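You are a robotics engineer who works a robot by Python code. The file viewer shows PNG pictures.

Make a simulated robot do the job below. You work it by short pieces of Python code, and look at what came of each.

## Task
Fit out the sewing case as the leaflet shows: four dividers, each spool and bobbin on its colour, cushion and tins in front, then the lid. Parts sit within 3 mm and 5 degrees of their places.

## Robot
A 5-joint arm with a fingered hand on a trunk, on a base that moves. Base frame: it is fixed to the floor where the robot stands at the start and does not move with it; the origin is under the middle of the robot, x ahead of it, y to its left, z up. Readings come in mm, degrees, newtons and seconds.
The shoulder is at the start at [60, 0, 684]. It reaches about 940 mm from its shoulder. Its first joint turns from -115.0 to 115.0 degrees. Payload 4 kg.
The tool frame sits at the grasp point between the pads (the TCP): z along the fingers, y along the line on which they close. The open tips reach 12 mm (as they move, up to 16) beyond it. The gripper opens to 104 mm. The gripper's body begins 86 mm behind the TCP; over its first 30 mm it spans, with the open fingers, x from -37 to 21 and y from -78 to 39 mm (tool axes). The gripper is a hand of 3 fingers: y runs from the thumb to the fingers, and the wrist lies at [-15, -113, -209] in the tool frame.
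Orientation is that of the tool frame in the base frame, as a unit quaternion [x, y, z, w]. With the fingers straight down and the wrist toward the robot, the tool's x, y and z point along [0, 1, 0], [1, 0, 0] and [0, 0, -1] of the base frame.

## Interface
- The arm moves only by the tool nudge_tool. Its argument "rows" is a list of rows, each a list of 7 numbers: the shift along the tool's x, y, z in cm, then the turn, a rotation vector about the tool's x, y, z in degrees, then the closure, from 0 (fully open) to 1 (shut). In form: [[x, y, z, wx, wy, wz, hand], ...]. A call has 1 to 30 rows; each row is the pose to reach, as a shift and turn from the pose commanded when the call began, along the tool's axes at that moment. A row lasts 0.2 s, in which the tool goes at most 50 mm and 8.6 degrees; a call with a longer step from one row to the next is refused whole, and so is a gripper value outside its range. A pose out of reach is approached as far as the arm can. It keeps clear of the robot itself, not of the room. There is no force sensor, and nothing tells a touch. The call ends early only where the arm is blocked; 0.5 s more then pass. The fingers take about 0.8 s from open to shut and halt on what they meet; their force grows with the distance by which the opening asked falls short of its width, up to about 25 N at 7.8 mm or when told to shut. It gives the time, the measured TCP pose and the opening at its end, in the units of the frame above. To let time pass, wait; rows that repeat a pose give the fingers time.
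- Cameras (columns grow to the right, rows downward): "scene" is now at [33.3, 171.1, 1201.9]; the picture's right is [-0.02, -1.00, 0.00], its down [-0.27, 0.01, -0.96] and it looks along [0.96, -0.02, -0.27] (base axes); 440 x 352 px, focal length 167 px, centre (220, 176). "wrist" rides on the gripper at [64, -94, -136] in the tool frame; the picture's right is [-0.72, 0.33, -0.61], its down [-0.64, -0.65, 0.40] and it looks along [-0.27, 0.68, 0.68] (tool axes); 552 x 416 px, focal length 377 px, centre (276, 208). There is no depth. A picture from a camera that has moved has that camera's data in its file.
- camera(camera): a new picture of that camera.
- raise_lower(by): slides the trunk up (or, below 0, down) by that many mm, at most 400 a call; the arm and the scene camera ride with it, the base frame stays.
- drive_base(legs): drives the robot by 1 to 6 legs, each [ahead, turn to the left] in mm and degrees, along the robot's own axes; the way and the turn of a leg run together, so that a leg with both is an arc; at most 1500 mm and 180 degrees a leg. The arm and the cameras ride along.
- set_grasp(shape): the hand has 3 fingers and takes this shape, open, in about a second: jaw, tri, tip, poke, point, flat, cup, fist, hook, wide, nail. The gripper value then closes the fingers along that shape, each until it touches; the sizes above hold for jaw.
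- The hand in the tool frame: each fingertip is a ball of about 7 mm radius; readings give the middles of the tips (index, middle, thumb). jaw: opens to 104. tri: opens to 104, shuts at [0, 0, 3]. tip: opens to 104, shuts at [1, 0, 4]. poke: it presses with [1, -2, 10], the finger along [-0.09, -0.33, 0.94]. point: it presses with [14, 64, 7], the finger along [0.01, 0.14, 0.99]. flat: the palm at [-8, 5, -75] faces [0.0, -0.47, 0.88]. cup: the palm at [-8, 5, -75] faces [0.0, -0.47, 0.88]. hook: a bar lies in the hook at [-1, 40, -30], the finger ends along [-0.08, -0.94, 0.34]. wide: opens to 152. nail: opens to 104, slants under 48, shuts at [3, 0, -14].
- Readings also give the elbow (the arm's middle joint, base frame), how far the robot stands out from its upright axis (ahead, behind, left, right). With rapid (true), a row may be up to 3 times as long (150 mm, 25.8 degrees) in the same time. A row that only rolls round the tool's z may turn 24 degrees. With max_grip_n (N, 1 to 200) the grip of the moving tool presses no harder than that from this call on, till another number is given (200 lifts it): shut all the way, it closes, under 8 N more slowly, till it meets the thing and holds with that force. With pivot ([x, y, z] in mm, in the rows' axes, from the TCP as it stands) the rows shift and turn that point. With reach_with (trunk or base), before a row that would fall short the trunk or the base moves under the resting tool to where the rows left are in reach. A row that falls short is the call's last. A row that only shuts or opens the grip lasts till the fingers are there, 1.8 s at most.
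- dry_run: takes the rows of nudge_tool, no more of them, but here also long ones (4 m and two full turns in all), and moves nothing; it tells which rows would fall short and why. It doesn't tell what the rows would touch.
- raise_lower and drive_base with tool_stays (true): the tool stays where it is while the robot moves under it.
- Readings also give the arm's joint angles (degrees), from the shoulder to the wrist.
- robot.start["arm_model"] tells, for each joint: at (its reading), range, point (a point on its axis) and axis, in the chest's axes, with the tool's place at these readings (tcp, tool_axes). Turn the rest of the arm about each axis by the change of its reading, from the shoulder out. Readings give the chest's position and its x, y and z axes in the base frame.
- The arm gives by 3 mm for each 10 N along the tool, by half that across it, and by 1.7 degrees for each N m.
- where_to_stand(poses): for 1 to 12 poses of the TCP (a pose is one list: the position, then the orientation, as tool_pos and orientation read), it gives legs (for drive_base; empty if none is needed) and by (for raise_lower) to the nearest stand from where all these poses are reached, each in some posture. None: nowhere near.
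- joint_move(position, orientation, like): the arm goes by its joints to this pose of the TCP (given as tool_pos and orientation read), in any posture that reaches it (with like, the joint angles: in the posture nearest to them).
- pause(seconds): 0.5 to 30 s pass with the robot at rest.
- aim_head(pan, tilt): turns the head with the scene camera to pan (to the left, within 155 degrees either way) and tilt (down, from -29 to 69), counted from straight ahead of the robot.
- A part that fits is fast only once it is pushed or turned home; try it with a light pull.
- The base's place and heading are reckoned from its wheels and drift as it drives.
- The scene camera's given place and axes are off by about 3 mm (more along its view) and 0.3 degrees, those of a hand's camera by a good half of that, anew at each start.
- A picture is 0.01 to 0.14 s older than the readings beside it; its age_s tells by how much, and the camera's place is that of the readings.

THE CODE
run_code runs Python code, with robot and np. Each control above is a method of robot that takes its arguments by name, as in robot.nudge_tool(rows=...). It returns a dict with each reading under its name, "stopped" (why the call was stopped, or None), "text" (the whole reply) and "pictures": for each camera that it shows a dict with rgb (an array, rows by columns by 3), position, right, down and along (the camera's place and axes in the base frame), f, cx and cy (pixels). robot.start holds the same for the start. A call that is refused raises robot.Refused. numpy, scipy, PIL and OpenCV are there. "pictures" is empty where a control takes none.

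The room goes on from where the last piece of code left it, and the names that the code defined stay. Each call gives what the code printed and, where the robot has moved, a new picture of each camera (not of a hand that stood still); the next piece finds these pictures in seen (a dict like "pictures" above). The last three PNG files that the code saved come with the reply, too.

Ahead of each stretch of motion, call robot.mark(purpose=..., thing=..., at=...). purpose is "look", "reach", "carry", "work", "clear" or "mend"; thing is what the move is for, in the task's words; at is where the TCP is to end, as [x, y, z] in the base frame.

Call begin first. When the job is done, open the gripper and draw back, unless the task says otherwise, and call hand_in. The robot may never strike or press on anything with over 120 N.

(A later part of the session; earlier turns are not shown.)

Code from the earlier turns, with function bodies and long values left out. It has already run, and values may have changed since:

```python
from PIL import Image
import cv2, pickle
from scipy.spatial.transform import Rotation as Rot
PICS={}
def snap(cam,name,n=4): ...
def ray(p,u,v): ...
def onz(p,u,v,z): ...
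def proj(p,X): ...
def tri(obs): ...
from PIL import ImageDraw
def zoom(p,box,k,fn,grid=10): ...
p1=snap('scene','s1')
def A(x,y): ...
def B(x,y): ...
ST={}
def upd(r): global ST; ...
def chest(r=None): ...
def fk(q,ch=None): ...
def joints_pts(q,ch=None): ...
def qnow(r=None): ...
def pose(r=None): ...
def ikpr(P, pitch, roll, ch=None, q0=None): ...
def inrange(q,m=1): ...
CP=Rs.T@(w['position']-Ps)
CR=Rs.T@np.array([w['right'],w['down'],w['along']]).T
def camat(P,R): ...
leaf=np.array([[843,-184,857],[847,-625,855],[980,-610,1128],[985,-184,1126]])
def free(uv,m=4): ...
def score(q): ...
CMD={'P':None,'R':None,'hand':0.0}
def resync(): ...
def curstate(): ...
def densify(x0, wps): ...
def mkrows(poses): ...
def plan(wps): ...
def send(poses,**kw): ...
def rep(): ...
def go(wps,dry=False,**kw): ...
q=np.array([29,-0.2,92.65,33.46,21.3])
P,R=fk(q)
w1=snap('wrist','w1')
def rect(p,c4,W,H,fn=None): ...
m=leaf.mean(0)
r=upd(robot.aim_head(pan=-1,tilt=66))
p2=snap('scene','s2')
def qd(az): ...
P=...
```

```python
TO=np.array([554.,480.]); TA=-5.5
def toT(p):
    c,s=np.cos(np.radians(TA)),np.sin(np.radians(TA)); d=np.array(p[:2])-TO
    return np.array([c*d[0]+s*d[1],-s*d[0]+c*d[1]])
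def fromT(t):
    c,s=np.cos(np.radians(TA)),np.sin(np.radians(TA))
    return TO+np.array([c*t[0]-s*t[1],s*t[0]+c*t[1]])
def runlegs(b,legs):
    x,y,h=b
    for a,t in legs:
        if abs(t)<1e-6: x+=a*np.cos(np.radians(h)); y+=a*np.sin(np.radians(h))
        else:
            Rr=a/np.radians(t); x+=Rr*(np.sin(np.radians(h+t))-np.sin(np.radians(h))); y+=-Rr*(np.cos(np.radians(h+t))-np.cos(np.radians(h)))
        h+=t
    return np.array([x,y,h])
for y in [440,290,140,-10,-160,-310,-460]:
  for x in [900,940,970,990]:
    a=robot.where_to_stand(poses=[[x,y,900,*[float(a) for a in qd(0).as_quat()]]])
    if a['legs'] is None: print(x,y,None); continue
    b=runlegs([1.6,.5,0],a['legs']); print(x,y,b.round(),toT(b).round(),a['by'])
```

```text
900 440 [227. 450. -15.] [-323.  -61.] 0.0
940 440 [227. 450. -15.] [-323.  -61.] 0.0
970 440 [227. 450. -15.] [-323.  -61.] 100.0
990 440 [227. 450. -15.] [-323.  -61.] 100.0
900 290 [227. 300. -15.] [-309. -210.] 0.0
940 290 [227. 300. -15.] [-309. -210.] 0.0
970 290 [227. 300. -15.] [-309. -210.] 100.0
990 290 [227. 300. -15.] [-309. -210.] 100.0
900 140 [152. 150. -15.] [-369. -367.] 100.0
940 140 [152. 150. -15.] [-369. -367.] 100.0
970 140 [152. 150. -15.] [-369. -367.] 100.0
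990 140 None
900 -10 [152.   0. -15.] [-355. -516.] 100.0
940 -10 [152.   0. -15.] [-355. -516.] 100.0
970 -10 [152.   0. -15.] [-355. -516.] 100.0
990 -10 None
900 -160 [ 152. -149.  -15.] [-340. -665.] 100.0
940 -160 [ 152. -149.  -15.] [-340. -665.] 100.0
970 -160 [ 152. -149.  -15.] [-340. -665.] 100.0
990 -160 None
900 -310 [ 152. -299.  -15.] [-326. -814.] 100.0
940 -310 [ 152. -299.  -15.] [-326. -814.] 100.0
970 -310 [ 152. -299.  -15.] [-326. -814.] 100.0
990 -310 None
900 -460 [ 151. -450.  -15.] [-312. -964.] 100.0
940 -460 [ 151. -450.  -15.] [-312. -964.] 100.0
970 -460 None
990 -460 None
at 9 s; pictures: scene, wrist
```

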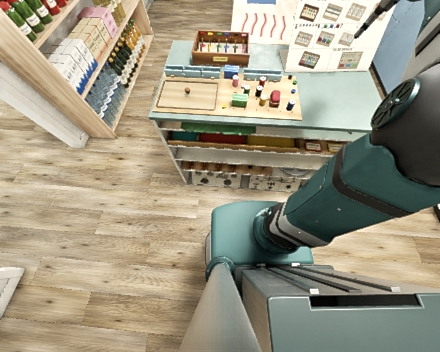

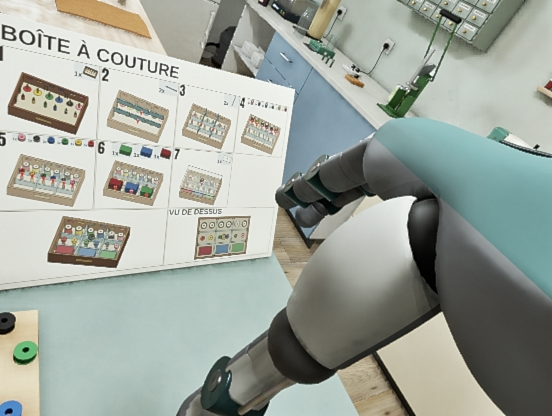

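```python
def Bz(x,y,z): return onz(p1,110+x/6,90+y/6,z)
rough={'sp_pink':Bz(741,447,910),'sp_green':Bz(803,494,910),'sp_red':Bz(884,452,910),'sp_black':Bz(871,495,910),'sp_yellow':Bz(897,543,910),'sp_blue':Bz(1053,567,910),
'bo_yellow':Bz(683,585,874),'bo_pink':Bz(783,485,874),'bo_black':Bz(1024,440,874),'bo_green':Bz(1052,467,874),'bo_blue':Bz(1051,510,874),'bo_red?':Bz(742,518,874),
'tin_blue':Bz(720,402,900),'tin_green':Bz(768,542,900),'cush':Bz(960,535,905),'sd_l':Bz(785,410,897),'sd_r':Bz(978,418,897),'ld_l':Bz(380,393,897),'ld_r':Bz(660,403,897),'knob':Bz(488,505,892)}
for k,v in rough.items(): print(k,v.round(),toT(v).round())
names=list(rough); XS=np.array([rough[k] for k in names])
for P,pi,ro in [([620,-130,1120],168,15),([640,-120,1130],165,15),([660,-80,1140],165,15),([670,20,1130],165,10),([690,60,1130],160,0),([700,200,1130],155,0)]:
    q,e=ikpr(np.array(P,float),pi,ro); c=camat(*fk(q)); uv=proj(c,XS); f=free(uv,15)
    print(P,pi,ro,q,round(e,1),c['position'],[n for n,a in zip(names,f) if a])
```

```text
sp_pink [727.  86. 910.] [ 210. -376.]
sp_green [662.  38. 910.] [ 150. -429.]
sp_red [717. -40. 910.] [ 212. -502.]
sp_black [659. -19. 910.] [ 153. -486.]
sp_yellow [600. -29. 910.] [  95. -502.]
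sp_blue [ 571. -145.  910.] [  77. -621.]
bo_yellow [592. 142. 874.] [  70. -333.]
bo_pink [716.  46. 874.] [ 203. -416.]
bo_black [ 779. -192.  874.] [ 288. -647.]
bo_green [ 737. -206.  874.] [ 248. -665.]
bo_blue [ 678. -186.  874.] [ 187. -652.]
bo_red? [672.  87. 874.] [ 155. -380.]
tin_blue [810.  99. 900.] [ 291. -355.]
tin_green [614.  72. 900.] [  99. -400.]
cush [614. -84. 905.] [ 114. -556.]
sd_l [800.  37. 897.] [ 287. -417.]
sd_r [ 784. -144.  897.] [ 288. -599.]
ld_l [835. 429. 897.] [285. -24.]
ld_r [814. 156. 897.] [ 289. -297.]
knob [673. 307. 892.] [ 135. -161.]
[620, -130, 1120] 168 15 [15.43 32.56 45.98 89.46 15.  ] 0.0 [ 624.4   -70.23 1287.06] ['sp_red', 'sp_black', 'sp_yellow', 'sp_blue', 'bo_black', 'bo_green', 'bo_blue', 'cush', 'sd_l', 'sd_r']
[640, -120, 1130] 165 15 [13.98 35.05 40.4  89.55 15.  ] 0.0 [ 634.42  -58.03 1296.22] ['sp_red', 'sp_black', 'sp_yellow', 'bo_black', 'bo_green', 'bo_blue', 'cush', 'sd_l', 'sd_r']
[660, -80, 1140] 165 15 [ 9.83 42.73 25.24 97.03 15.  ] 0.0 [ 649.95  -18.6  1306.22] ['sp_pink', 'sp_green', 'sp_red', 'sp_black', 'sp_yellow', 'bo_pink', 'bo_blue', 'tin_blue', 'cush', 'sd_l', 'sd_r']
[670, 20, 1130] 165 10 [ 0.08 44.13 24.41 96.46 10.  ] 0.0 [ 644.65   80.62 1294.87] ['sp_pink', 'sp_green', 'sp_red', 'sp_black', 'sp_yellow', 'bo_pink', 'bo_red?', 'tin_blue', 'tin_green', 'sd_l', 'ld_r']
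[690, 60, 1130] 160 0 [-4.09 47.91 17.8  94.29  0.  ] 0.0 [ 635.79  119.09 1288.33] ['sp_pink', 'sp_green', 'bo_pink', 'bo_red?', 'tin_blue', 'tin_green', 'sd_l', 'ld_r']
[700, 200, 1130] 155 0 [-16.08  51.82  12.32  90.85   0.  ] 11.4 [ 612.42  239.9  1277.38] ['ld_l', 'ld_r', 'knob']
at 9 s; pictures: none, as the robot has not moved
```

```python
robot.mark(purpose='look',thing='spools, bobbins, tins and cushion on the tray',at=[615,-110,1105])
r=upd(robot.raise_lower(by=110)); resync(); rep()
go([([615,-110,1105],168,15,0,42)])
wA=snap('wrist','wA')
robot.mark(purpose='look',thing='spools, bobbins, tins and cushion on the tray',at=[645,45,1105])
go([([645,45,1105],168,10,0,42)])
wB=snap('wrist','wB')
zoom(wA,(0,0,420,416),3,'a.png',20); zoom(wB,(0,0,420,416),3,'b.png',20);
```

```text
t 11.0 P [ 571.1 -251.3 1293.9] err [0. 0. 0.] rot err [0. 0. 0.] w 103.7 q [28.9 -0.1 92.7 33.1 21.2] chest [-0.1, -0.0, 1092.9] base [1.6, 0.5, 0.0]
t 13.2 P [ 611.7 -109.  1106.2] err [-3.3  1.   1.2] rot err [ 0.05  0.08 -0.27] w 103.7 q [13.6 27.  74.7 66.3 15.2] chest [-0.3, -0.0, 1092.9] base [1.6, 0.5, 0.0]
t 15.0 P [ 643.2   46.9 1108. ] err [-1.8  1.9  3. ] rot err [ 0.05  0.19 -0.26] w 103.7 q [-2.4 32.1 66.6 69.6 10.3] chest [-0.1, 0.2, 1092.9] base [1.6, 0.5, 0.0]
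at 15 s; pictures: scene, wrist, a.png, b.png
```

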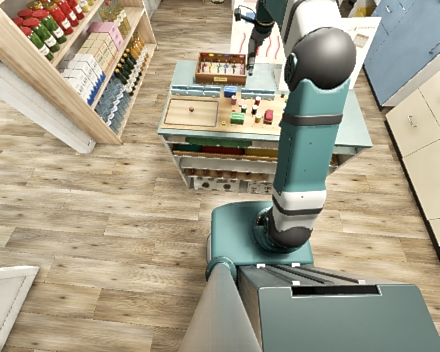

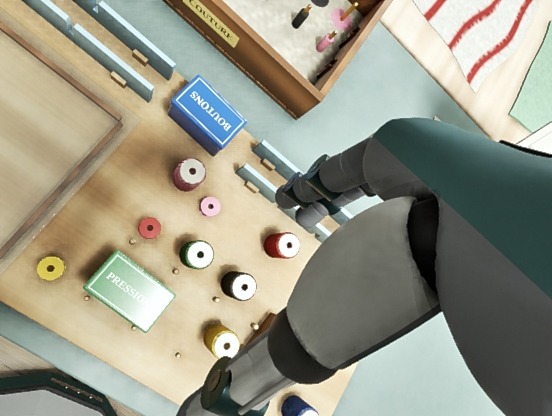

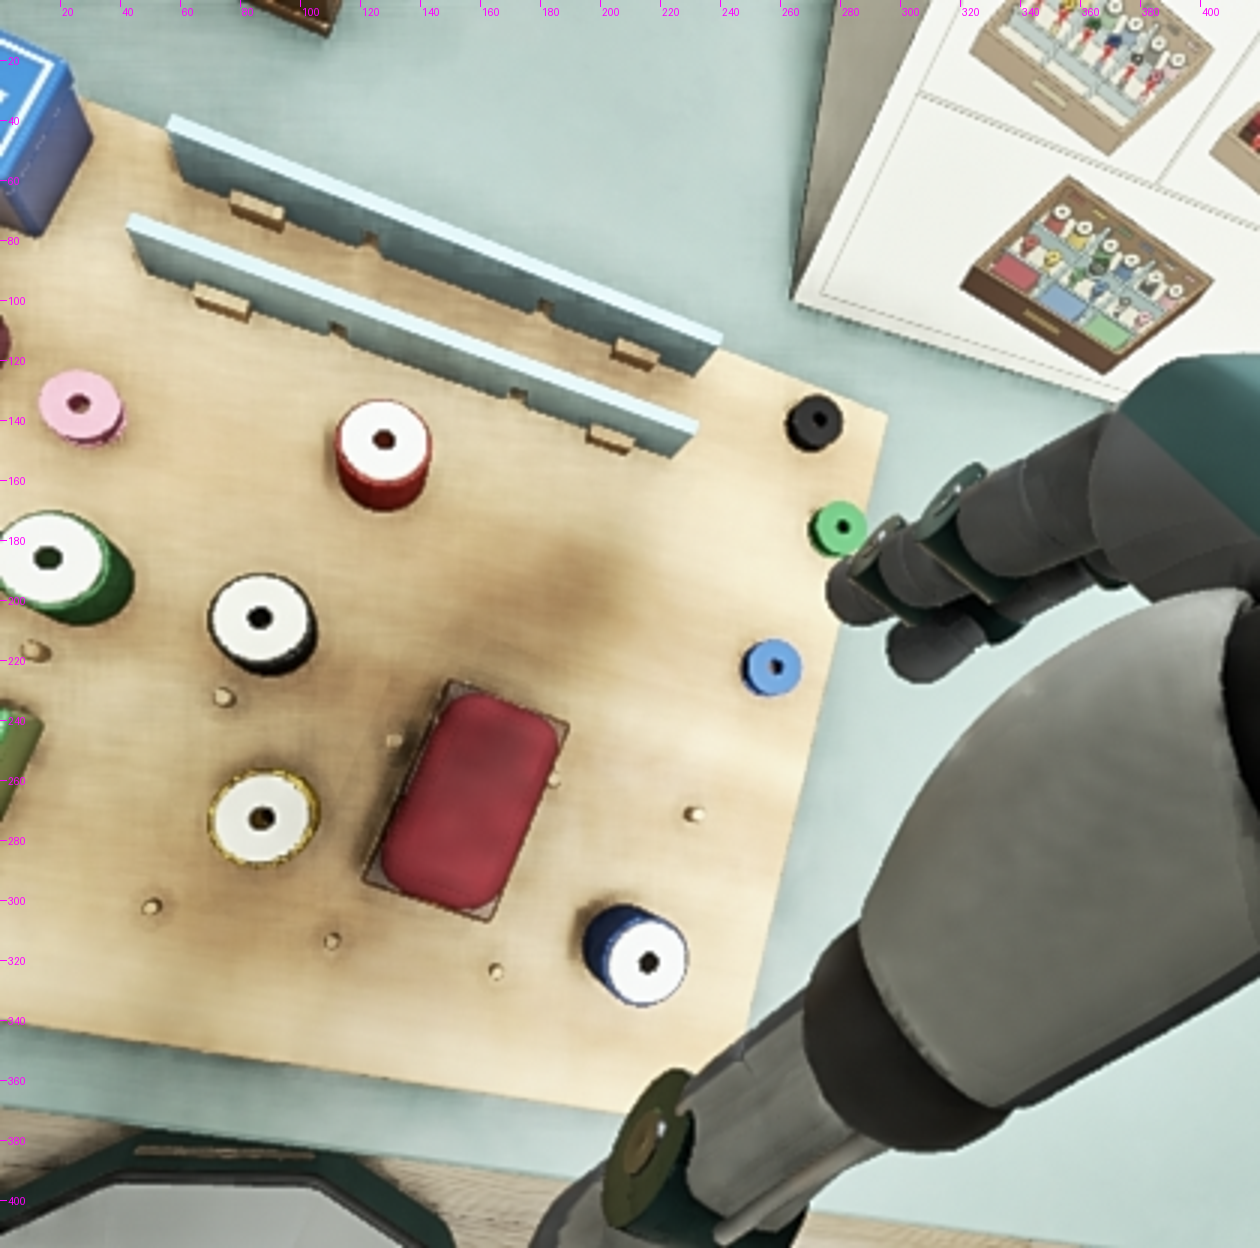

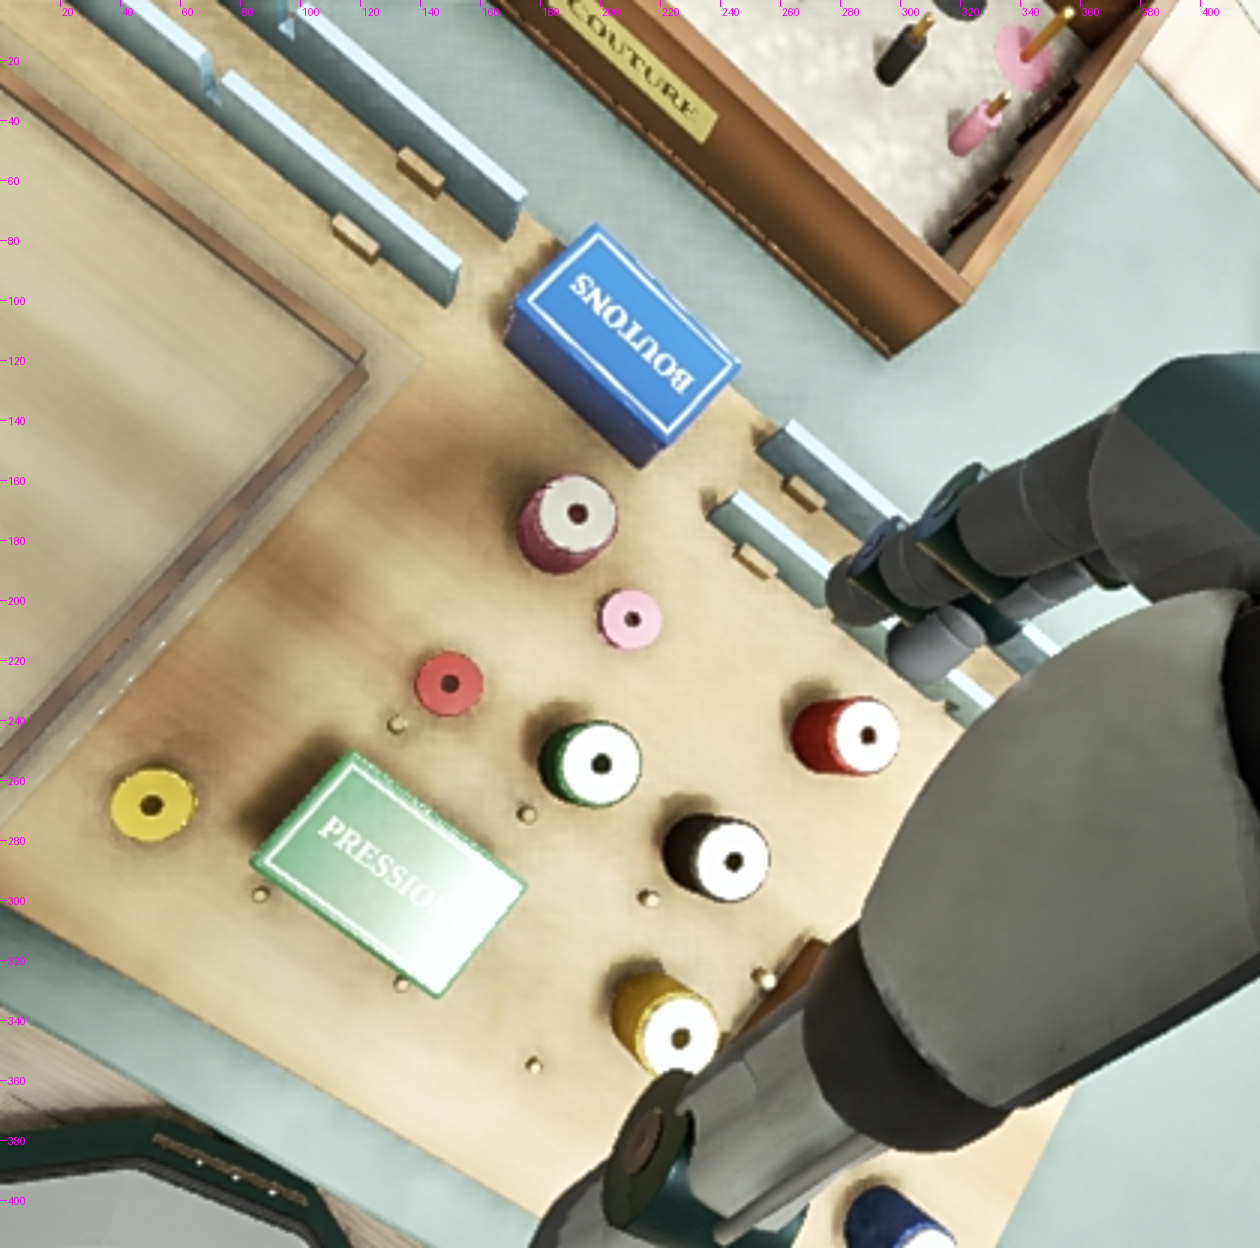

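```python
def a(x,y): return (wA,x/3,y/3)
def b(x,y): return (wB,x/3,y/3)
pp={'sp_red':((384,439),(868,736)),'sp_black':((260,617),(734,861)),'sp_green':((48,557),(601,764)),'sp_yellow':((262,818),(680,1038)),'bo_pink':((79,403),(632,619)),
'peg1':((223,697),(651,899)),'peg2':((151,907),(534,1066)),'peg3':((33,649),(528,815)),'peg4':((394,741),(767,980)),
'sd1 L top':((130,219),(733,497)),'sd2 L top':((171,121),(788,426)),'tinB FR bot':((37,237),(641,468)),'tinB BR top':((67,60),(741,367)),'case FR bot':((328,38),(892,359)),
'base c1':((135,1133),(140,1122)),'base c2':((340,1141),(330,1205)),'base in1':((118,1186),(137,1170))}
for k,(u,v) in pp.items():
    X,e=tri([a(*u),b(*v)]); print(k,X,e,toT(X))
for z in [200,250,300]:
    print(z,[onz(wA,x/3,y/3,z)[:2].round().tolist() for x,y in [(0,1185),(135,1133),(340,1141),(440,1212),(455,1248)]])
```

```text
sp_red [712.61 -33.81 915.82] [0.2, 0.2] [ 207.13 -496.24]
sp_black [652.96 -11.94 915.66] [0.2, 0.2] [ 145.66 -480.19]
sp_green [658.84  42.03 914.63] [0.1, 0.1] [ 146.34 -425.9 ]
sp_yellow [597.2  -23.99 914.84] [0.1, 0.1] [  91.31 -497.53]
bo_pink [710.67  52.79 882.72] [0.3, 0.3] [ 196.89 -410.23]
peg1 [630.44  -3.37 880.2 ] [0.3, 0.3] [ 122.42 -473.82]
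peg2 [565.58   3.   875.37] [0.2, 0.2] [  57.25 -473.7 ]
peg3 [635.51  48.39 879.82] [0.0, 0.0] [ 122.5  -421.81]
peg4 [624.94 -54.63 883.34] [0.4, 0.4] [ 121.86 -525.37]
sd1 L top [762.94  47.29 903.39] [0.3, 0.3] [ 249.45 -410.69]
sd2 L top [796.5   43.5  904.58] [0.0, 0.0] [ 283.22 -411.25]
tinB FR bot [761.89  77.3  874.02] [0.7, 0.7] [ 245.53 -380.92]
tinB BR top [800.33  69.65 913.62] [0.1, 0.1] [ 284.53 -384.85]
case FR bot [864.41  13.96 867.19] [1.3, 1.3] [ 353.65 -434.14]
base c1 [258.24  82.44  30.22] [4.2, 4.2] [-256.29 -424.07]
base c2 [287.07 -89.7  135.72] [4.1, 4.1] [-211.1  -592.66]
base in1 [269.47  67.96 191.84] [0.8, 0.8] [-243.73 -437.42]
200 [[270.0, 146.0], [311.0, 64.0], [310.0, -88.0], [255.0, -179.0], [226.0, -197.0]]
250 [[286.0, 137.0], [325.0, 59.0], [324.0, -86.0], [272.0, -173.0], [244.0, -190.0]]
300 [[302.0, 128.0], [339.0, 54.0], [338.0, -84.0], [288.0, -167.0], [262.0, -183.0]]
at 15 s; pictures: none, as the robot has not moved
```

```python
def topview(p,z,xr,yr,k=4,fn=None,grid=20,frame=None):
    # picture: up = +X', left = +Y'
    f=frame or fromT
    c4=[[*f((xr[0],yr[1])),z],[*f((xr[0],yr[0])),z],[*f((xr[1],yr[0])),z],[*f((xr[1],yr[1])),z]]
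    W=int((yr[1]-yr[0])*k);H=int((xr[1]-xr[0])*k)
    im=Image.fromarray(rect(p,c4,W,H)); d=ImageDraw.Draw(im)
    if grid:
        for y in range(int(np.ceil(yr[0]/grid))*grid,int(yr[1]),grid):
            u=(yr[1]-y)*k; d.line([u,0,u,8],fill=(255,0,255)); d.text((u+2,8),str(y),fill=(255,0,255))
        for x in range(int(np.ceil(xr[0]/grid))*grid,int(xr[1]),grid):
            v=(xr[1]-x)*k; d.line([0,v,8,v],fill=(255,0,255)); d.text((10,v-5),str(x),fill=(255,0,255))
    if fn: im.save(fn)
    return im
for n,(p,x,y) in {'sd1L':(wA,130,219),'sd1R':(wA,696,427),'sd2L':(wA,171,121),'sd2R':(wA,720,339),'ld1R':(wB,457,265),'ld1 notchR':(wB,228,75),'ld1 far':(wB,142,0),'ld2R':(wB,523,193),'ld2 far':(wB,303,0)}.items(): print(n,toT(onz(p,x/3,y/3,904)))
topview(wB,904,(0,520),(-640,-120),2.5,'a.png');
```

```text
sd1L [ 249.56 -410.83]
sd1R [ 249.37 -588.88]
sd2L [ 283.49 -411.08]
sd2R [ 283.42 -588.89]
ld1R [ 250.44 -293.8 ]
ld1 notchR [ 250.95 -209.49]
ld1 far [ 252.03 -179.52]
ld2R [ 285.43 -293.72]
ld2 far [ 286.74 -208.09]
at 15 s; pictures: a.png
```

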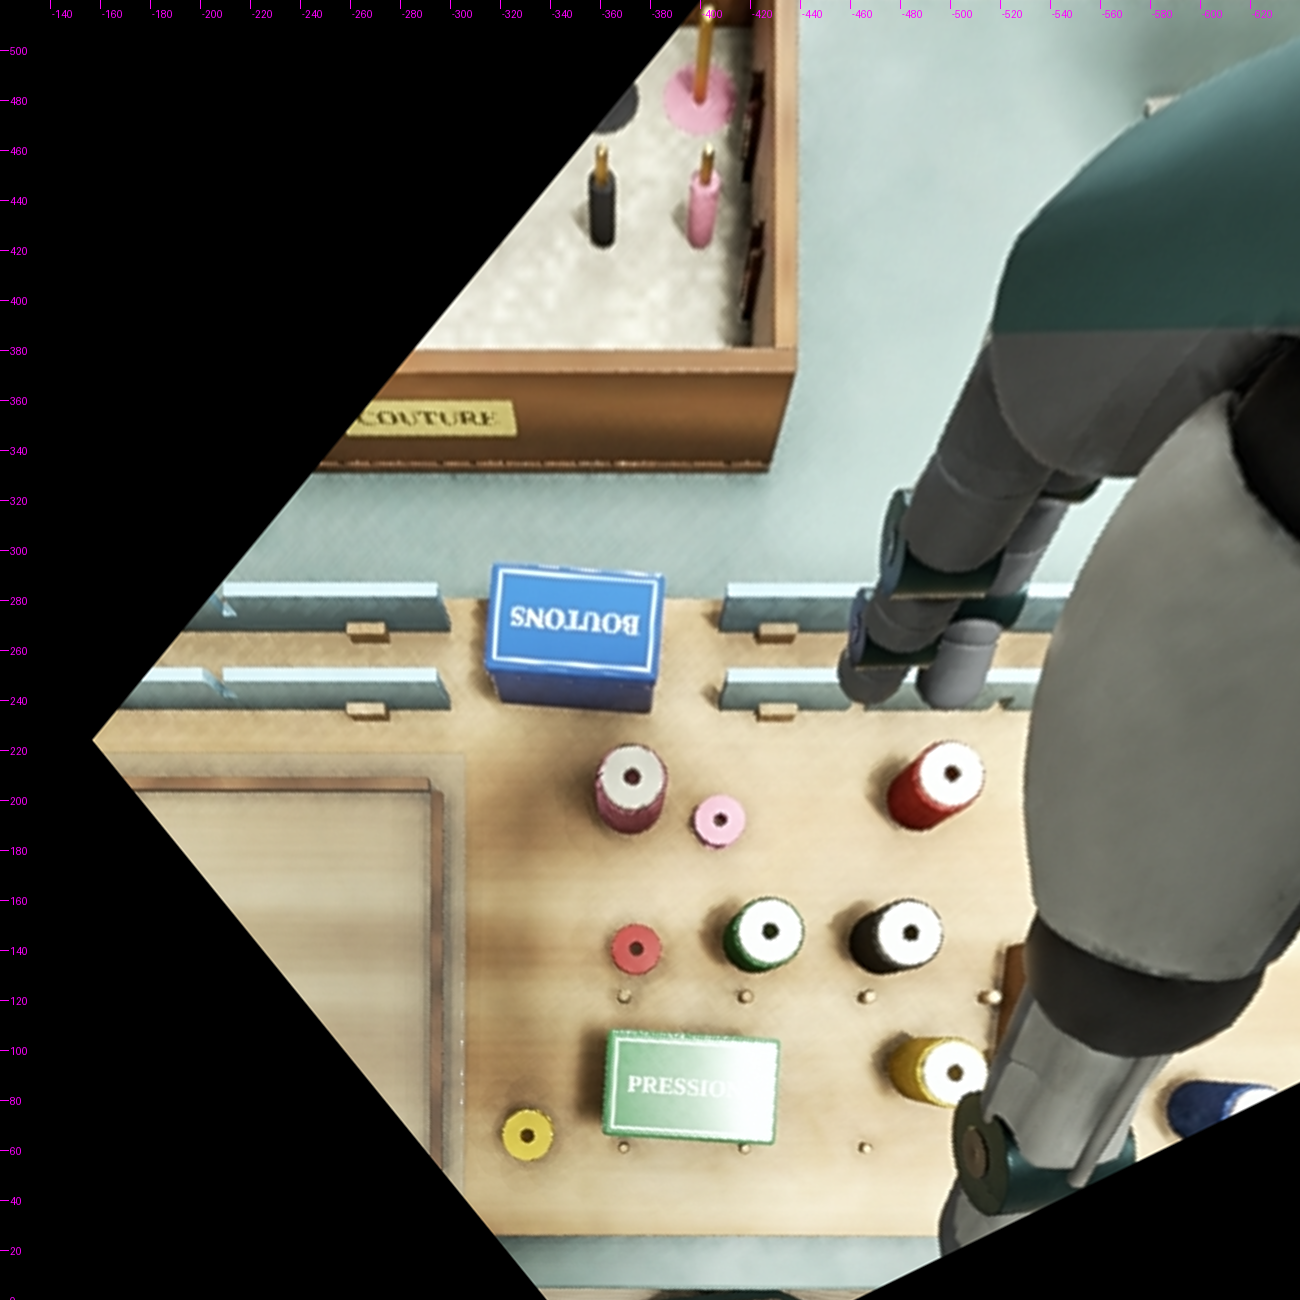

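```python
def base(): return np.array(ST['robot x, y, heading'],float)
def wrap(a): return (a+180)%360-180
def legs_to(xy,h,back=False,b=None):
    b=base() if b is None else b; d=np.array(xy)-b[:2]; L=np.linalg.norm(d); az=np.degrees(np.arctan2(d[1],d[0]))
    if back: az+=180; L=-L
    return [[0.,float(wrap(az-b[2]))],[float(L),0.],[0.,float(wrap(h-az))]]
tgt=fromT((-466,-136.6)); L=legs_to(tgt,TA-45,True); print(tgt,L)
robot.mark(purpose='reach',thing='first long divider',at=[*[float(v) for v in fromT((250,-164))],897.])
r=upd(robot.drive_base(legs=L)); print(r['text']); resync()
s3=snap('scene','s3'); w3=snap('wrist','w3')
print(toT(base()),base()[2]-TA)
```

```text
[ 77.05 388.69] [[0.0, -100.99939788958858], [-395.4578821596134, 0.0], [0.0, 50.49939788958858]]
clock: 23.9
tool_pos: [514.7, -50.9, 1107.7]
orientation: [0.926, 0.305, -0.052, -0.215]
width: 103.7
shape: jaw
fingertips: [[6.5, 58.2, 3.0], [-11.3, 59.3, 3.8], [0.3, -59.7, 1.7]]
joint angles: [-2.5, 32.0, 0.0, 66.7, 0.0, 69.5, 10.0]
elbow: [233.9, 196.1, 1359.8]
trunk travel left (down, up): [-606.0, 384.0]
robot x, y, heading: [38.4, 389.6, -46.8]
stands out: [728.0, 286.0, 326.0, 326.0]
chest position: [40.2, 387.6, 1093.0]
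chest axes: [[0.684, -0.7294, -0.0001], [0.7294, 0.684, 0.0001], [0.0, -0.0001, 1.0]]
head pan, tilt: [-1.1, 66.0]
[-504.56 -139.4 ] -41.3
at 24 s; pictures: scene, wrist
```

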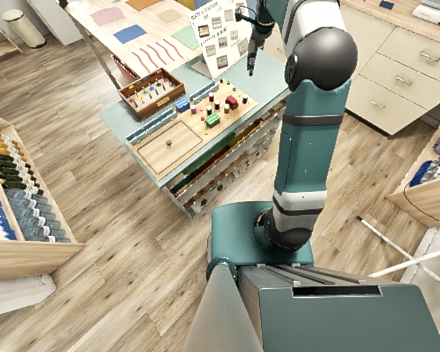

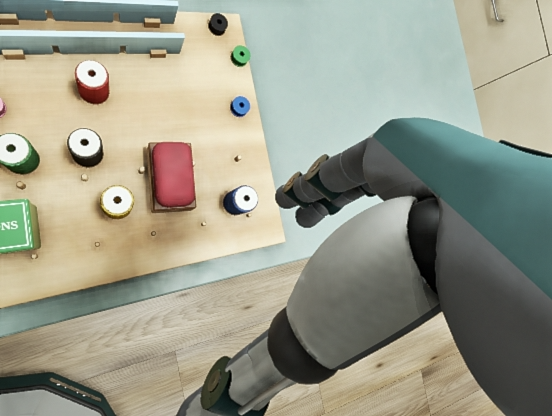

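```python
def darkc(p,u,v,r=4.5,it=3):
    # centre of a dark hole on a lighter top (pixel coords, pixel i spans i..i+1)
    g=p['rgb'].astype(float).sum(2); Y,X=np.mgrid[:g.shape[0],:g.shape[1]]+.5
    for i in range(it):
        d=np.hypot(X-u,Y-v); m=d<r+1; ring=(d>r+1)&(d<r+3)
        hi=np.median(g[ring]); lo=g[m].min(); w=np.clip((hi-g)/(hi-lo)*2-.5,0,1)*m
        u,v=(w*X).sum()/w.sum(),(w*Y).sum()/w.sum()
    return u,v
OB={}
for n,(x,y) in {'sp_red':(384,439),'sp_black':(260,617),'sp_green':(48,557),'sp_yellow':(262,818),'sp_blue':(648,962),'bo_pink':(79,403),'bo_green':(843,526),'bo_blue':(776,666)}.items(): OB.setdefault(n,{})['wA']=darkc(wA,x/3,y/3)
for n,(x,y) in {'sp_red':(868,736),'sp_black':(734,861),'sp_green':(601,764),'sp_yellow':(680,1038),'sp_pink':(577,513),'bo_pink':(632,619),'bo_red':(450,683),'bo_yellow':(151,805)}.items(): OB.setdefault(n,{})['wB']=darkc(wB,x/3,y/3)
for n,(x,y) in {'sp_red':(91,73),'sp_black':(84,144),'sp_green':(13,149),'sp_yellow':(117,201),'sp_blue':(245,199),'bo_green':(241,55),'bo_blue':(241,104)}.items(): OB.setdefault(n,{})['w3']=darkc(w3,x,y,4)
for n,o in OB.items():
    z=915.3 if n[0]=='s' else 882.7
    print(n,{k:toT(onz(PICS[k],*uv,z)).round(1).tolist() for k,uv in o.items()}, tri([(PICS[k],*o[k]) for k in ('wA','wB')])[0][2] if 'wA' in o and 'wB' in o else '')
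def fit2(A,B):
    A=np.array(A);B=np.array(B);a=A-A.mean(0);b=B-B.mean(0)
    th=np.arctan2((a[:,0]*b[:,1]-a[:,1]*b[:,0]).sum(),(a*b).sum()); M=np.array([[np.cos(th),-np.sin(th)],[np.sin(th),np.cos(th)]])
    t=B.mean(0)-M@A.mean(0); return np.degrees(th),t,(A@M.T+t-B)
ns=[n for n in OB if 'w3' in OB[n]]
Z=lambda n:915.3 if n[0]=='s' else 882.7
th,t,res=fit2([toT(onz(wA,*OB[n]['wA'],Z(n))) for n in ns],[onz(w3,*OB[n]['w3'],Z(n))[:2] for n in ns]); print(th,t,res)
```

```text
sp_red {'wA': [206.8, -496.4], 'wB': [207.6, -496.5], 'w3': [198.2, -478.5]} 915.4896791753331
sp_black {'wA': [145.2, -480.3], 'wB': [145.8, -480.5], 'w3': [136.4, -463.5]} 915.86621082015
sp_green {'wA': [145.8, -426.2], 'wB': [146.4, -426.0], 'w3': [136.0, -409.5]} 914.7668650308489
sp_yellow {'wA': [91.1, -497.6], 'wB': [91.4, -497.7], 'w3': [82.6, -481.9]} 915.5216628465648
sp_blue {'wA': [73.1, -616.7], 'w3': [67.1, -601.2]} 
bo_pink {'wA': [196.5, -410.2], 'wB': [197.2, -410.5]} 883.5123608169993
bo_green {'wA': [239.9, -657.5], 'w3': [234.6, -638.6]} 
bo_blue {'wA': [180.5, -645.1], 'w3': [174.9, -626.8]} 
sp_pink {'wB': [206.3, -372.4]} 
bo_red {'wB': [142.7, -375.0]} 
bo_yellow {'wB': [63.5, -328.9]} 
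-4.358726824882446 [537.08 495.65] [[ 0.1   0.22]
 [-0.04  0.13]
 [-0.05  0.18]
 [-0.02  0.1 ]
 [-0.06  0.01]
 [-0.   -0.06]
 [ 0.08 -0.57]]
at 24 s; pictures: none, as the robot has not moved
```

```python
FR={k:(np.array([554.,480.]),-5.5) for k in ('s0','s1','s2','w1','wA','wB')}
TO,TA=t.copy(),th; FR['w3']=(TO.copy(),TA)
def T3(x,y,z): return np.r_[fromT((x,y)),z]
def shoulderT():
    c,C=chest(); return toT(c+C@np.array([60,0,0.]))
print(toT(base()),base()[2]-TA,shoulderT())
def go(wps,dry=False,sync=True,**kw):
    if sync: resync()
    poses,qs=plan(wps)
    if dry:
        print(len(poses),'rows; q end',qs[-1]); print(robot.dry_run(rows=mkrows(poses[:30]))['text']); return
    r=send(poses,**kw); rep(); return r
def casepts(): return np.array([T3(x,y,z) for x in (354,550) for y in (-156,-434) for z in (928,)]+[T3(250,-34,904),T3(250,-294,904)])
for P,pi,ro in [((240,-300,1050),158,0),((250,-330,1050),155,0),((260,-330,1050),150,0),((260,-330,1060),150,20),((260,-350,1070),150,-20),((250,-169,1020),143,0),((250,-169,960),143,0)]:
    q,e=ikpr(T3(*P),pi,ro); c=camat(*fk(q)); uv=proj(c,casepts())
    print(P,pi,ro,q,round(e,1),toT(c['position']),uv.round().tolist(),free(uv)*1)
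```

```text
[-489.18 -143.64] -42.44127317511755 [-442.98 -186.02]
(240, -300, 1050) 158 0 [-31.75  48.91  48.16  60.94   0.  ] 0.0 [ 197.31 -228.  ] [[73.0, 63.0], [351.0, 240.0], [189.0, -78.0], [391.0, 97.0], [-257.0, 75.0], [170.0, 278.0]] [1 0 0 1 0 1]
(250, -330, 1050) 155 0 [-29.52  49.89  46.92  58.2    0.  ] 0.0 [ 202.24 -254.57] [[2.0, 56.0], [316.0, 235.0], [132.0, -88.0], [353.0, 90.0], [-405.0, 72.0], [120.0, 284.0]] [0 1 0 1 0 1]
(260, -330, 1050) 150 0 [-29.7   47.25  52.7   50.05   0.  ] 0.0 [ 199.21 -251.81] [[-20.0, 78.0], [303.0, 256.0], [115.0, -58.0], [334.0, 113.0], [-484.0, 93.0], [102.0, 311.0]] [0 0 0 1 0 1]
(260, -330, 1060) 150 20 [-28.81  45.45  54.85  49.7   20.  ] 0.0 [ 216.65 -261.3 ] [[-69.0, 179.0], [300.0, 225.0], [3.0, -15.0], [285.0, 73.0], [-465.0, 357.0], [133.0, 345.0]] [0 0 0 1 0 1]
(260, -350, 1070) 150 -20 [-29.18  49.07  46.01  54.92 -20.  ] 0.0 [ 181.13 -268.15] [[27.0, 5.0], [263.0, 272.0], [193.0, -59.0], [337.0, 156.0], [-389.0, -135.0], [54.0, 252.0]] [1 1 0 0 0 1]
(250, -169, 1020) 143 0 [-42.64  38.25  75.26  29.48   0.  ] 0.0 [ 155.86 -106.45] [[226.0, 202.0], [435.0, 381.0], [297.0, 94.0], [441.0, 242.0], [-31.0, 199.0], [290.0, 421.0]] [1 0 1 0 0 0]
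(250, -169, 960) 143 0 [-42.64  42.28  78.58  22.14   0.  ] 0.0 [ 155.86 -106.45] [[271.0, 167.0], [495.0, 375.0], [334.0, 60.0], [484.0, 226.0], [-23.0, 144.0], [349.0, 419.0]] [1 0 1 0 0 0]
at 24 s; pictures: none, as the robot has not moved
```

```python
def wsnap(name):
    p=snap('wrist',name); FR[name]=(TO.copy(),TA); p['pose']=pose(); p['tips']=np.array(ST['fingertips']); p['q']=qnow(); return p
robot.mark(purpose='reach',thing='first long divider',at=[float(v) for v in T3(250,-168,898)])
go([(T3(255,-325,1065),150,0,0.78,42)])
wC=wsnap('wC')
go([(T3(250,-168,1000),143,0,0.78,42)])
wD=wsnap('wD')
print(ST['fingertips'])
zoom(wC,(0,0,420,330),3,'a.png',20); zoom(wD,(0,0,552,416),3,'b.png',20);
```

```text
t 26.5 P [ 767.3  153.3 1066.4] err [0.66 1.09 1.4 ] rot err [ 0.09 -0.12  0.13] w 24.0 q [-30.2  45.2  53.9  50.8   0.2] chest [40.2, 387.7, 1093.0] base [38.4, 389.6, -46.9]
t 28.4 P [774.4 305.3 998.5] err [ 0.81 -3.84 -1.5 ] rot err [-0.09 -0.07 -0.18] w 21.6 q [-42.5  39.6  76.7  26.6   0.1] chest [40.2, 387.7, 1093.0] base [38.4, 389.6, -46.9]
[[5.7, 18.5, 3.8], [-11.1, 18.9, 3.7], [-0.1, -18.1, 2.8]]
at 28 s; pictures: scene, wrist, a.png, b.png
```

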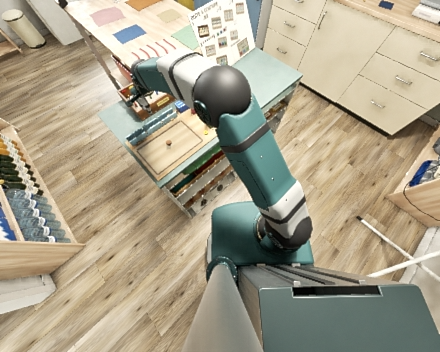

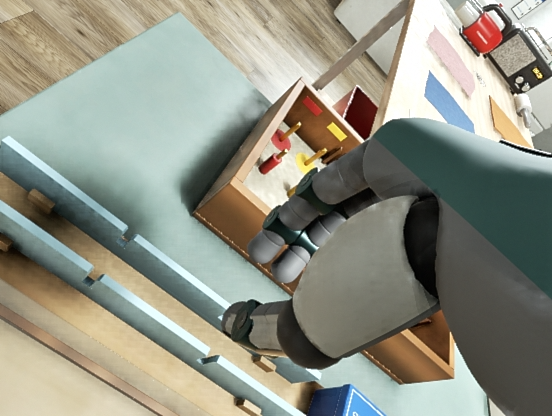

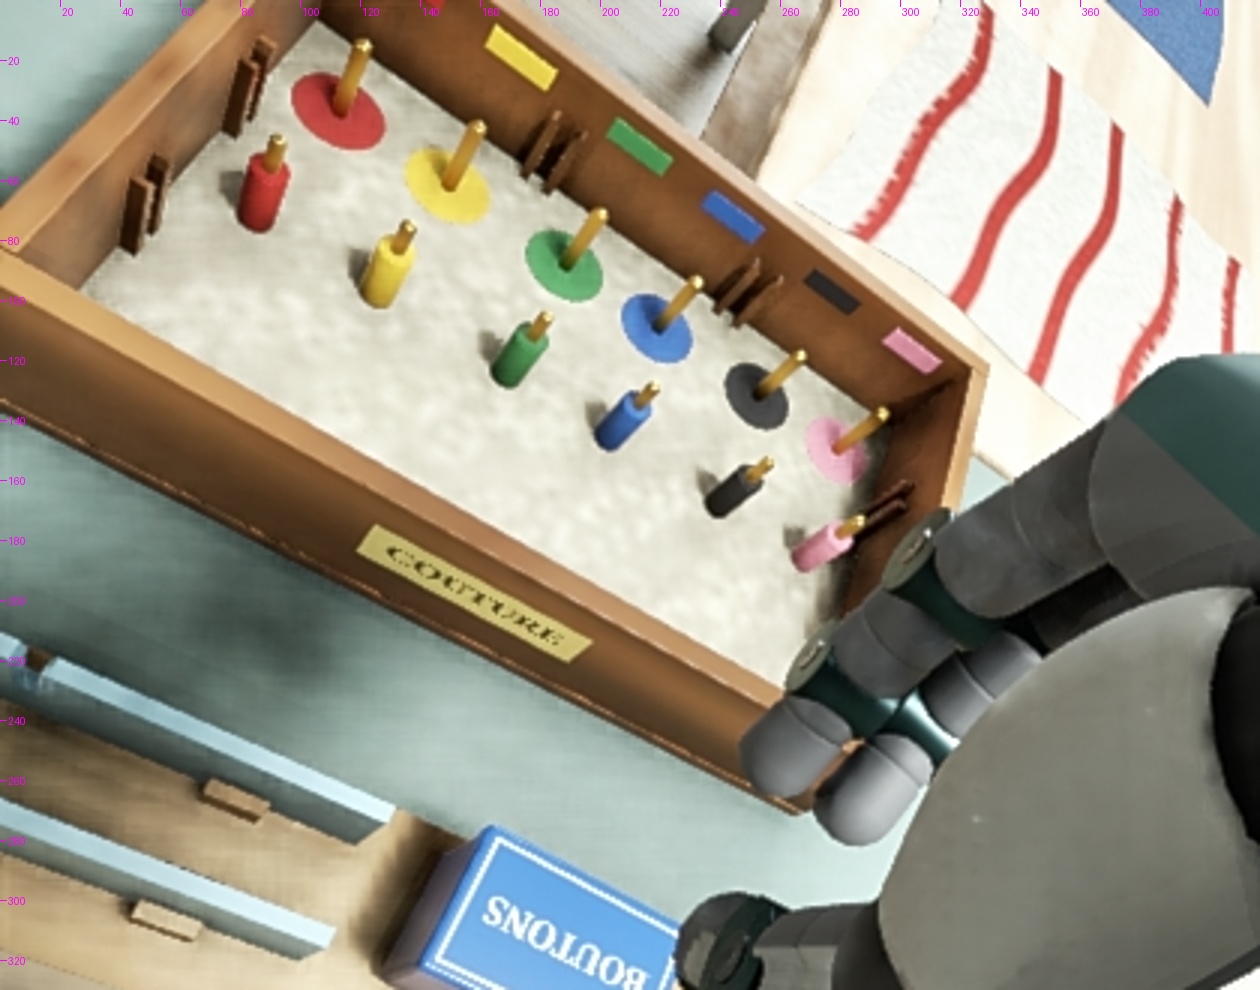

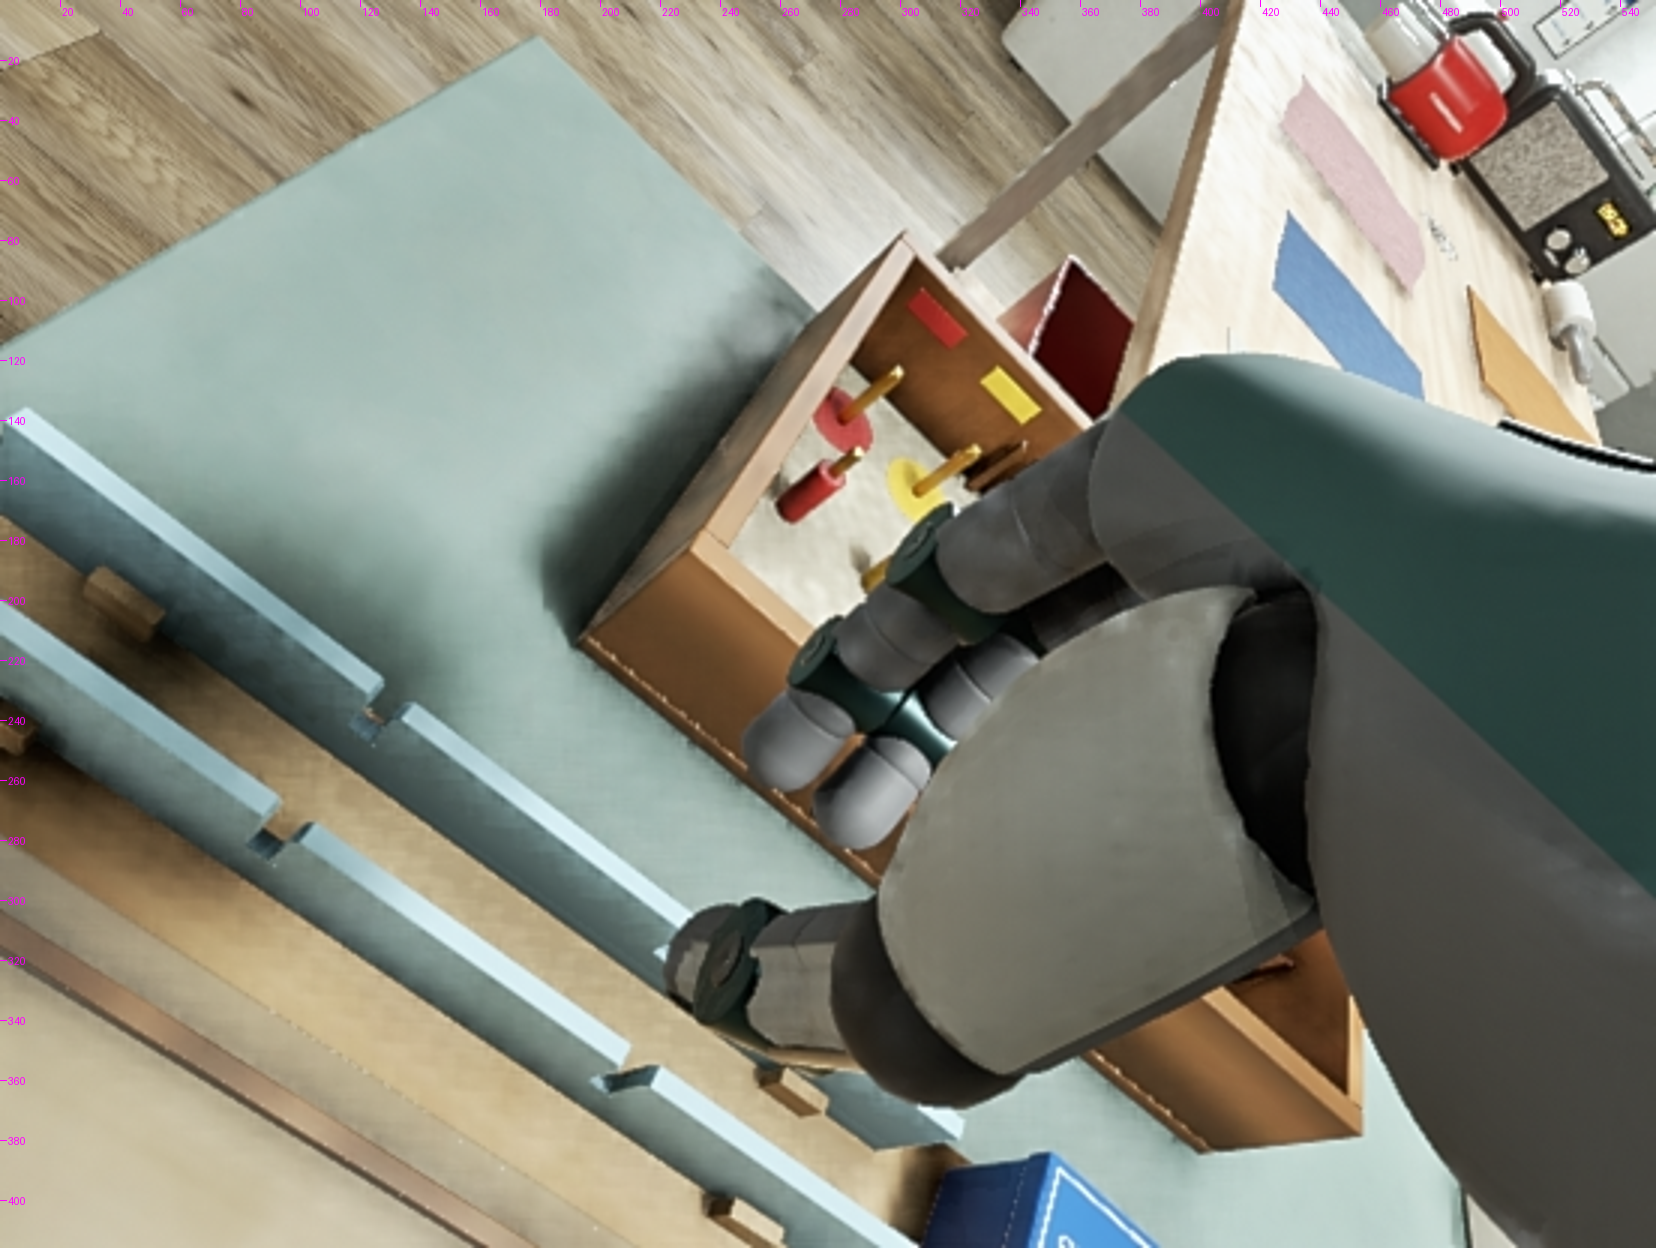

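```python
def inT(name,fr=None):
    p=dict(PICS[name]); o,a_=fr or FR[name]; M=Rot.from_euler('z',-a_,degrees=True).as_matrix()
    p['position']=M@(np.array(p['position'])-np.r_[o,0])
    for k in ('right','down','along'): p[k]=M@np.array(p[k])
    return p
B_,C_,D_=inT('wB'),inT('wC'),inT('wD')
def tt(**kw): return tri([({'B':B_,'C':C_,'D':D_}[k],v[0]/3,v[1]/3) for k,v in kw.items()])
F={'red spool pin top':dict(C=(364,45),D=(897,371)),'yel spool pin top':dict(C=(479,126),D=(973,451)),'red bob pin top':dict(C=(277,141),D=(858,453)),
'red spool pin foot':dict(C=(341,112),D=(844,420)),'yel spool pin foot':dict(C=(449,186),D=(917,491)),
'pink spool pin top':dict(C=(884,412),B=(1069,12)),'pink spool foot':dict(C=(838,450),B=(1026,57)),'pink bob top':dict(C=(860,521),B=(1006,97)),'black bob top':dict(C=(769,462),B=(930,19)),
'black bob shoulder':dict(C=(752,475),B=(917,37)),'red bob shoulder':dict(C=(272,166),D=(833,473)),
'FR bot':dict(C=(801,815),B=(892,359),D=(1203,1152)),'FR top':dict(B=(969,301),D=(1363,1106)),'FL top':dict(C=(-8,250),D=(692,545)),'FR top in':dict(B=(944,262),D=(1349,1094)),
'ld2 R':dict(B=(523,193),C=(393,811),D=(963,1122)),'ld1 R':dict(B=(457,265),C=(334,934)),'ld2 notch R':dict(C=(55,667),B=(300,3)),
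'tinB BL':dict(B=(597,225),C=(493,826),D=(1051,1153))}
for k,v in F.items(): print(k,*tt(**v))
# finger in the tool frame
ct=dict(position=CP,right=CR[:,0],down=CR[:,1],along=CR[:,2],f=376.8,cx=276.,cy=208.)
def onx(u,v,x):
    o,d=ray(ct,u,v); return o+d*(x-o[0])/d[0]
print('tips proj',proj(ct,wD['tips'])*3)
print('DIP',onx(812/3,660/3,13),'PIP',onx(915/3,545/3,14),'thumb IP',onx(725/3,960/3,8))
print('open: DIP',onx(875/3,548/3,13),'PIP',onx(950/3,497/3,14),'thumb',onx(645/3,1143/3,8))
```

```text
red spool pin top [ 515.54 -178.84  901.74] [0.4, 0.4]
yel spool pin top [ 516.14 -221.41  900.66] [1.0, 1.0]
red bob pin top [ 452.65 -178.71  909.47] [0.5, 0.5]
red spool pin foot [ 514.12 -179.67  869.79] [0.5, 0.5]
yel spool pin foot [ 515.37 -221.41  868.43] [0.4, 0.4]
pink spool pin top [ 511.93 -402.6   906.95] [0.0, 0.0]
pink spool foot [ 509.84 -402.57  875.55] [0.2, 0.2]
pink bob top [ 450.75 -402.2   913.1 ] [0.1, 0.1]
black bob top [ 451.82 -360.61  911.97] [0.2, 0.2]
black bob shoulder [ 453.17 -360.96  898.9 ] [0.2, 0.2]
red bob shoulder [ 455.15 -178.99  894.59] [0.9, 0.9]
FR bot [ 354.96 -435.24  865.47] [1.3, 1.4, 1.4]
FR top [ 362.35 -434.9   925.02] [1.9, 1.9]
FL top [ 366.77 -148.5   915.21] [1.5, 1.5]
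FR top in [ 358.59 -417.84  932.33] [0.8, 0.8]
ld2 R [ 284.29 -294.32  904.78] [0.8, 0.7, 0.6]
ld1 R [ 249.48 -294.44  906.94] [0.2, 0.2]
ld2 notch R [ 281.75 -210.97  910.91] [0.2, 0.2]
tinB BL [ 289.13 -319.16  912.03] [1.1, 0.3, 1.0]
tips proj [[775.98 744.99]
 [849.43 803.42]
 [719.17 950.99]]
DIP [ 13.    23.51 -12.13] PIP [ 14.    37.72 -31.77] thumb IP [  8.   -29.86 -17.95]
open: DIP [ 13.    50.3  -15.24] PIP [ 14.    46.77 -36.33] thumb [  8.   -53.22 -18.6 ]
at 28 s; pictures: none, as the robot has not moved
```

```python
zoom(wC,(0,0,140,110),10,'a.png',10); zoom(wC,(150,20,340,200),7,'b.png',10); zoom(wB,(270,0,400,130),10,'c.png',10);
```

```text
at 28 s; pictures: a.png, b.png, c.png
```

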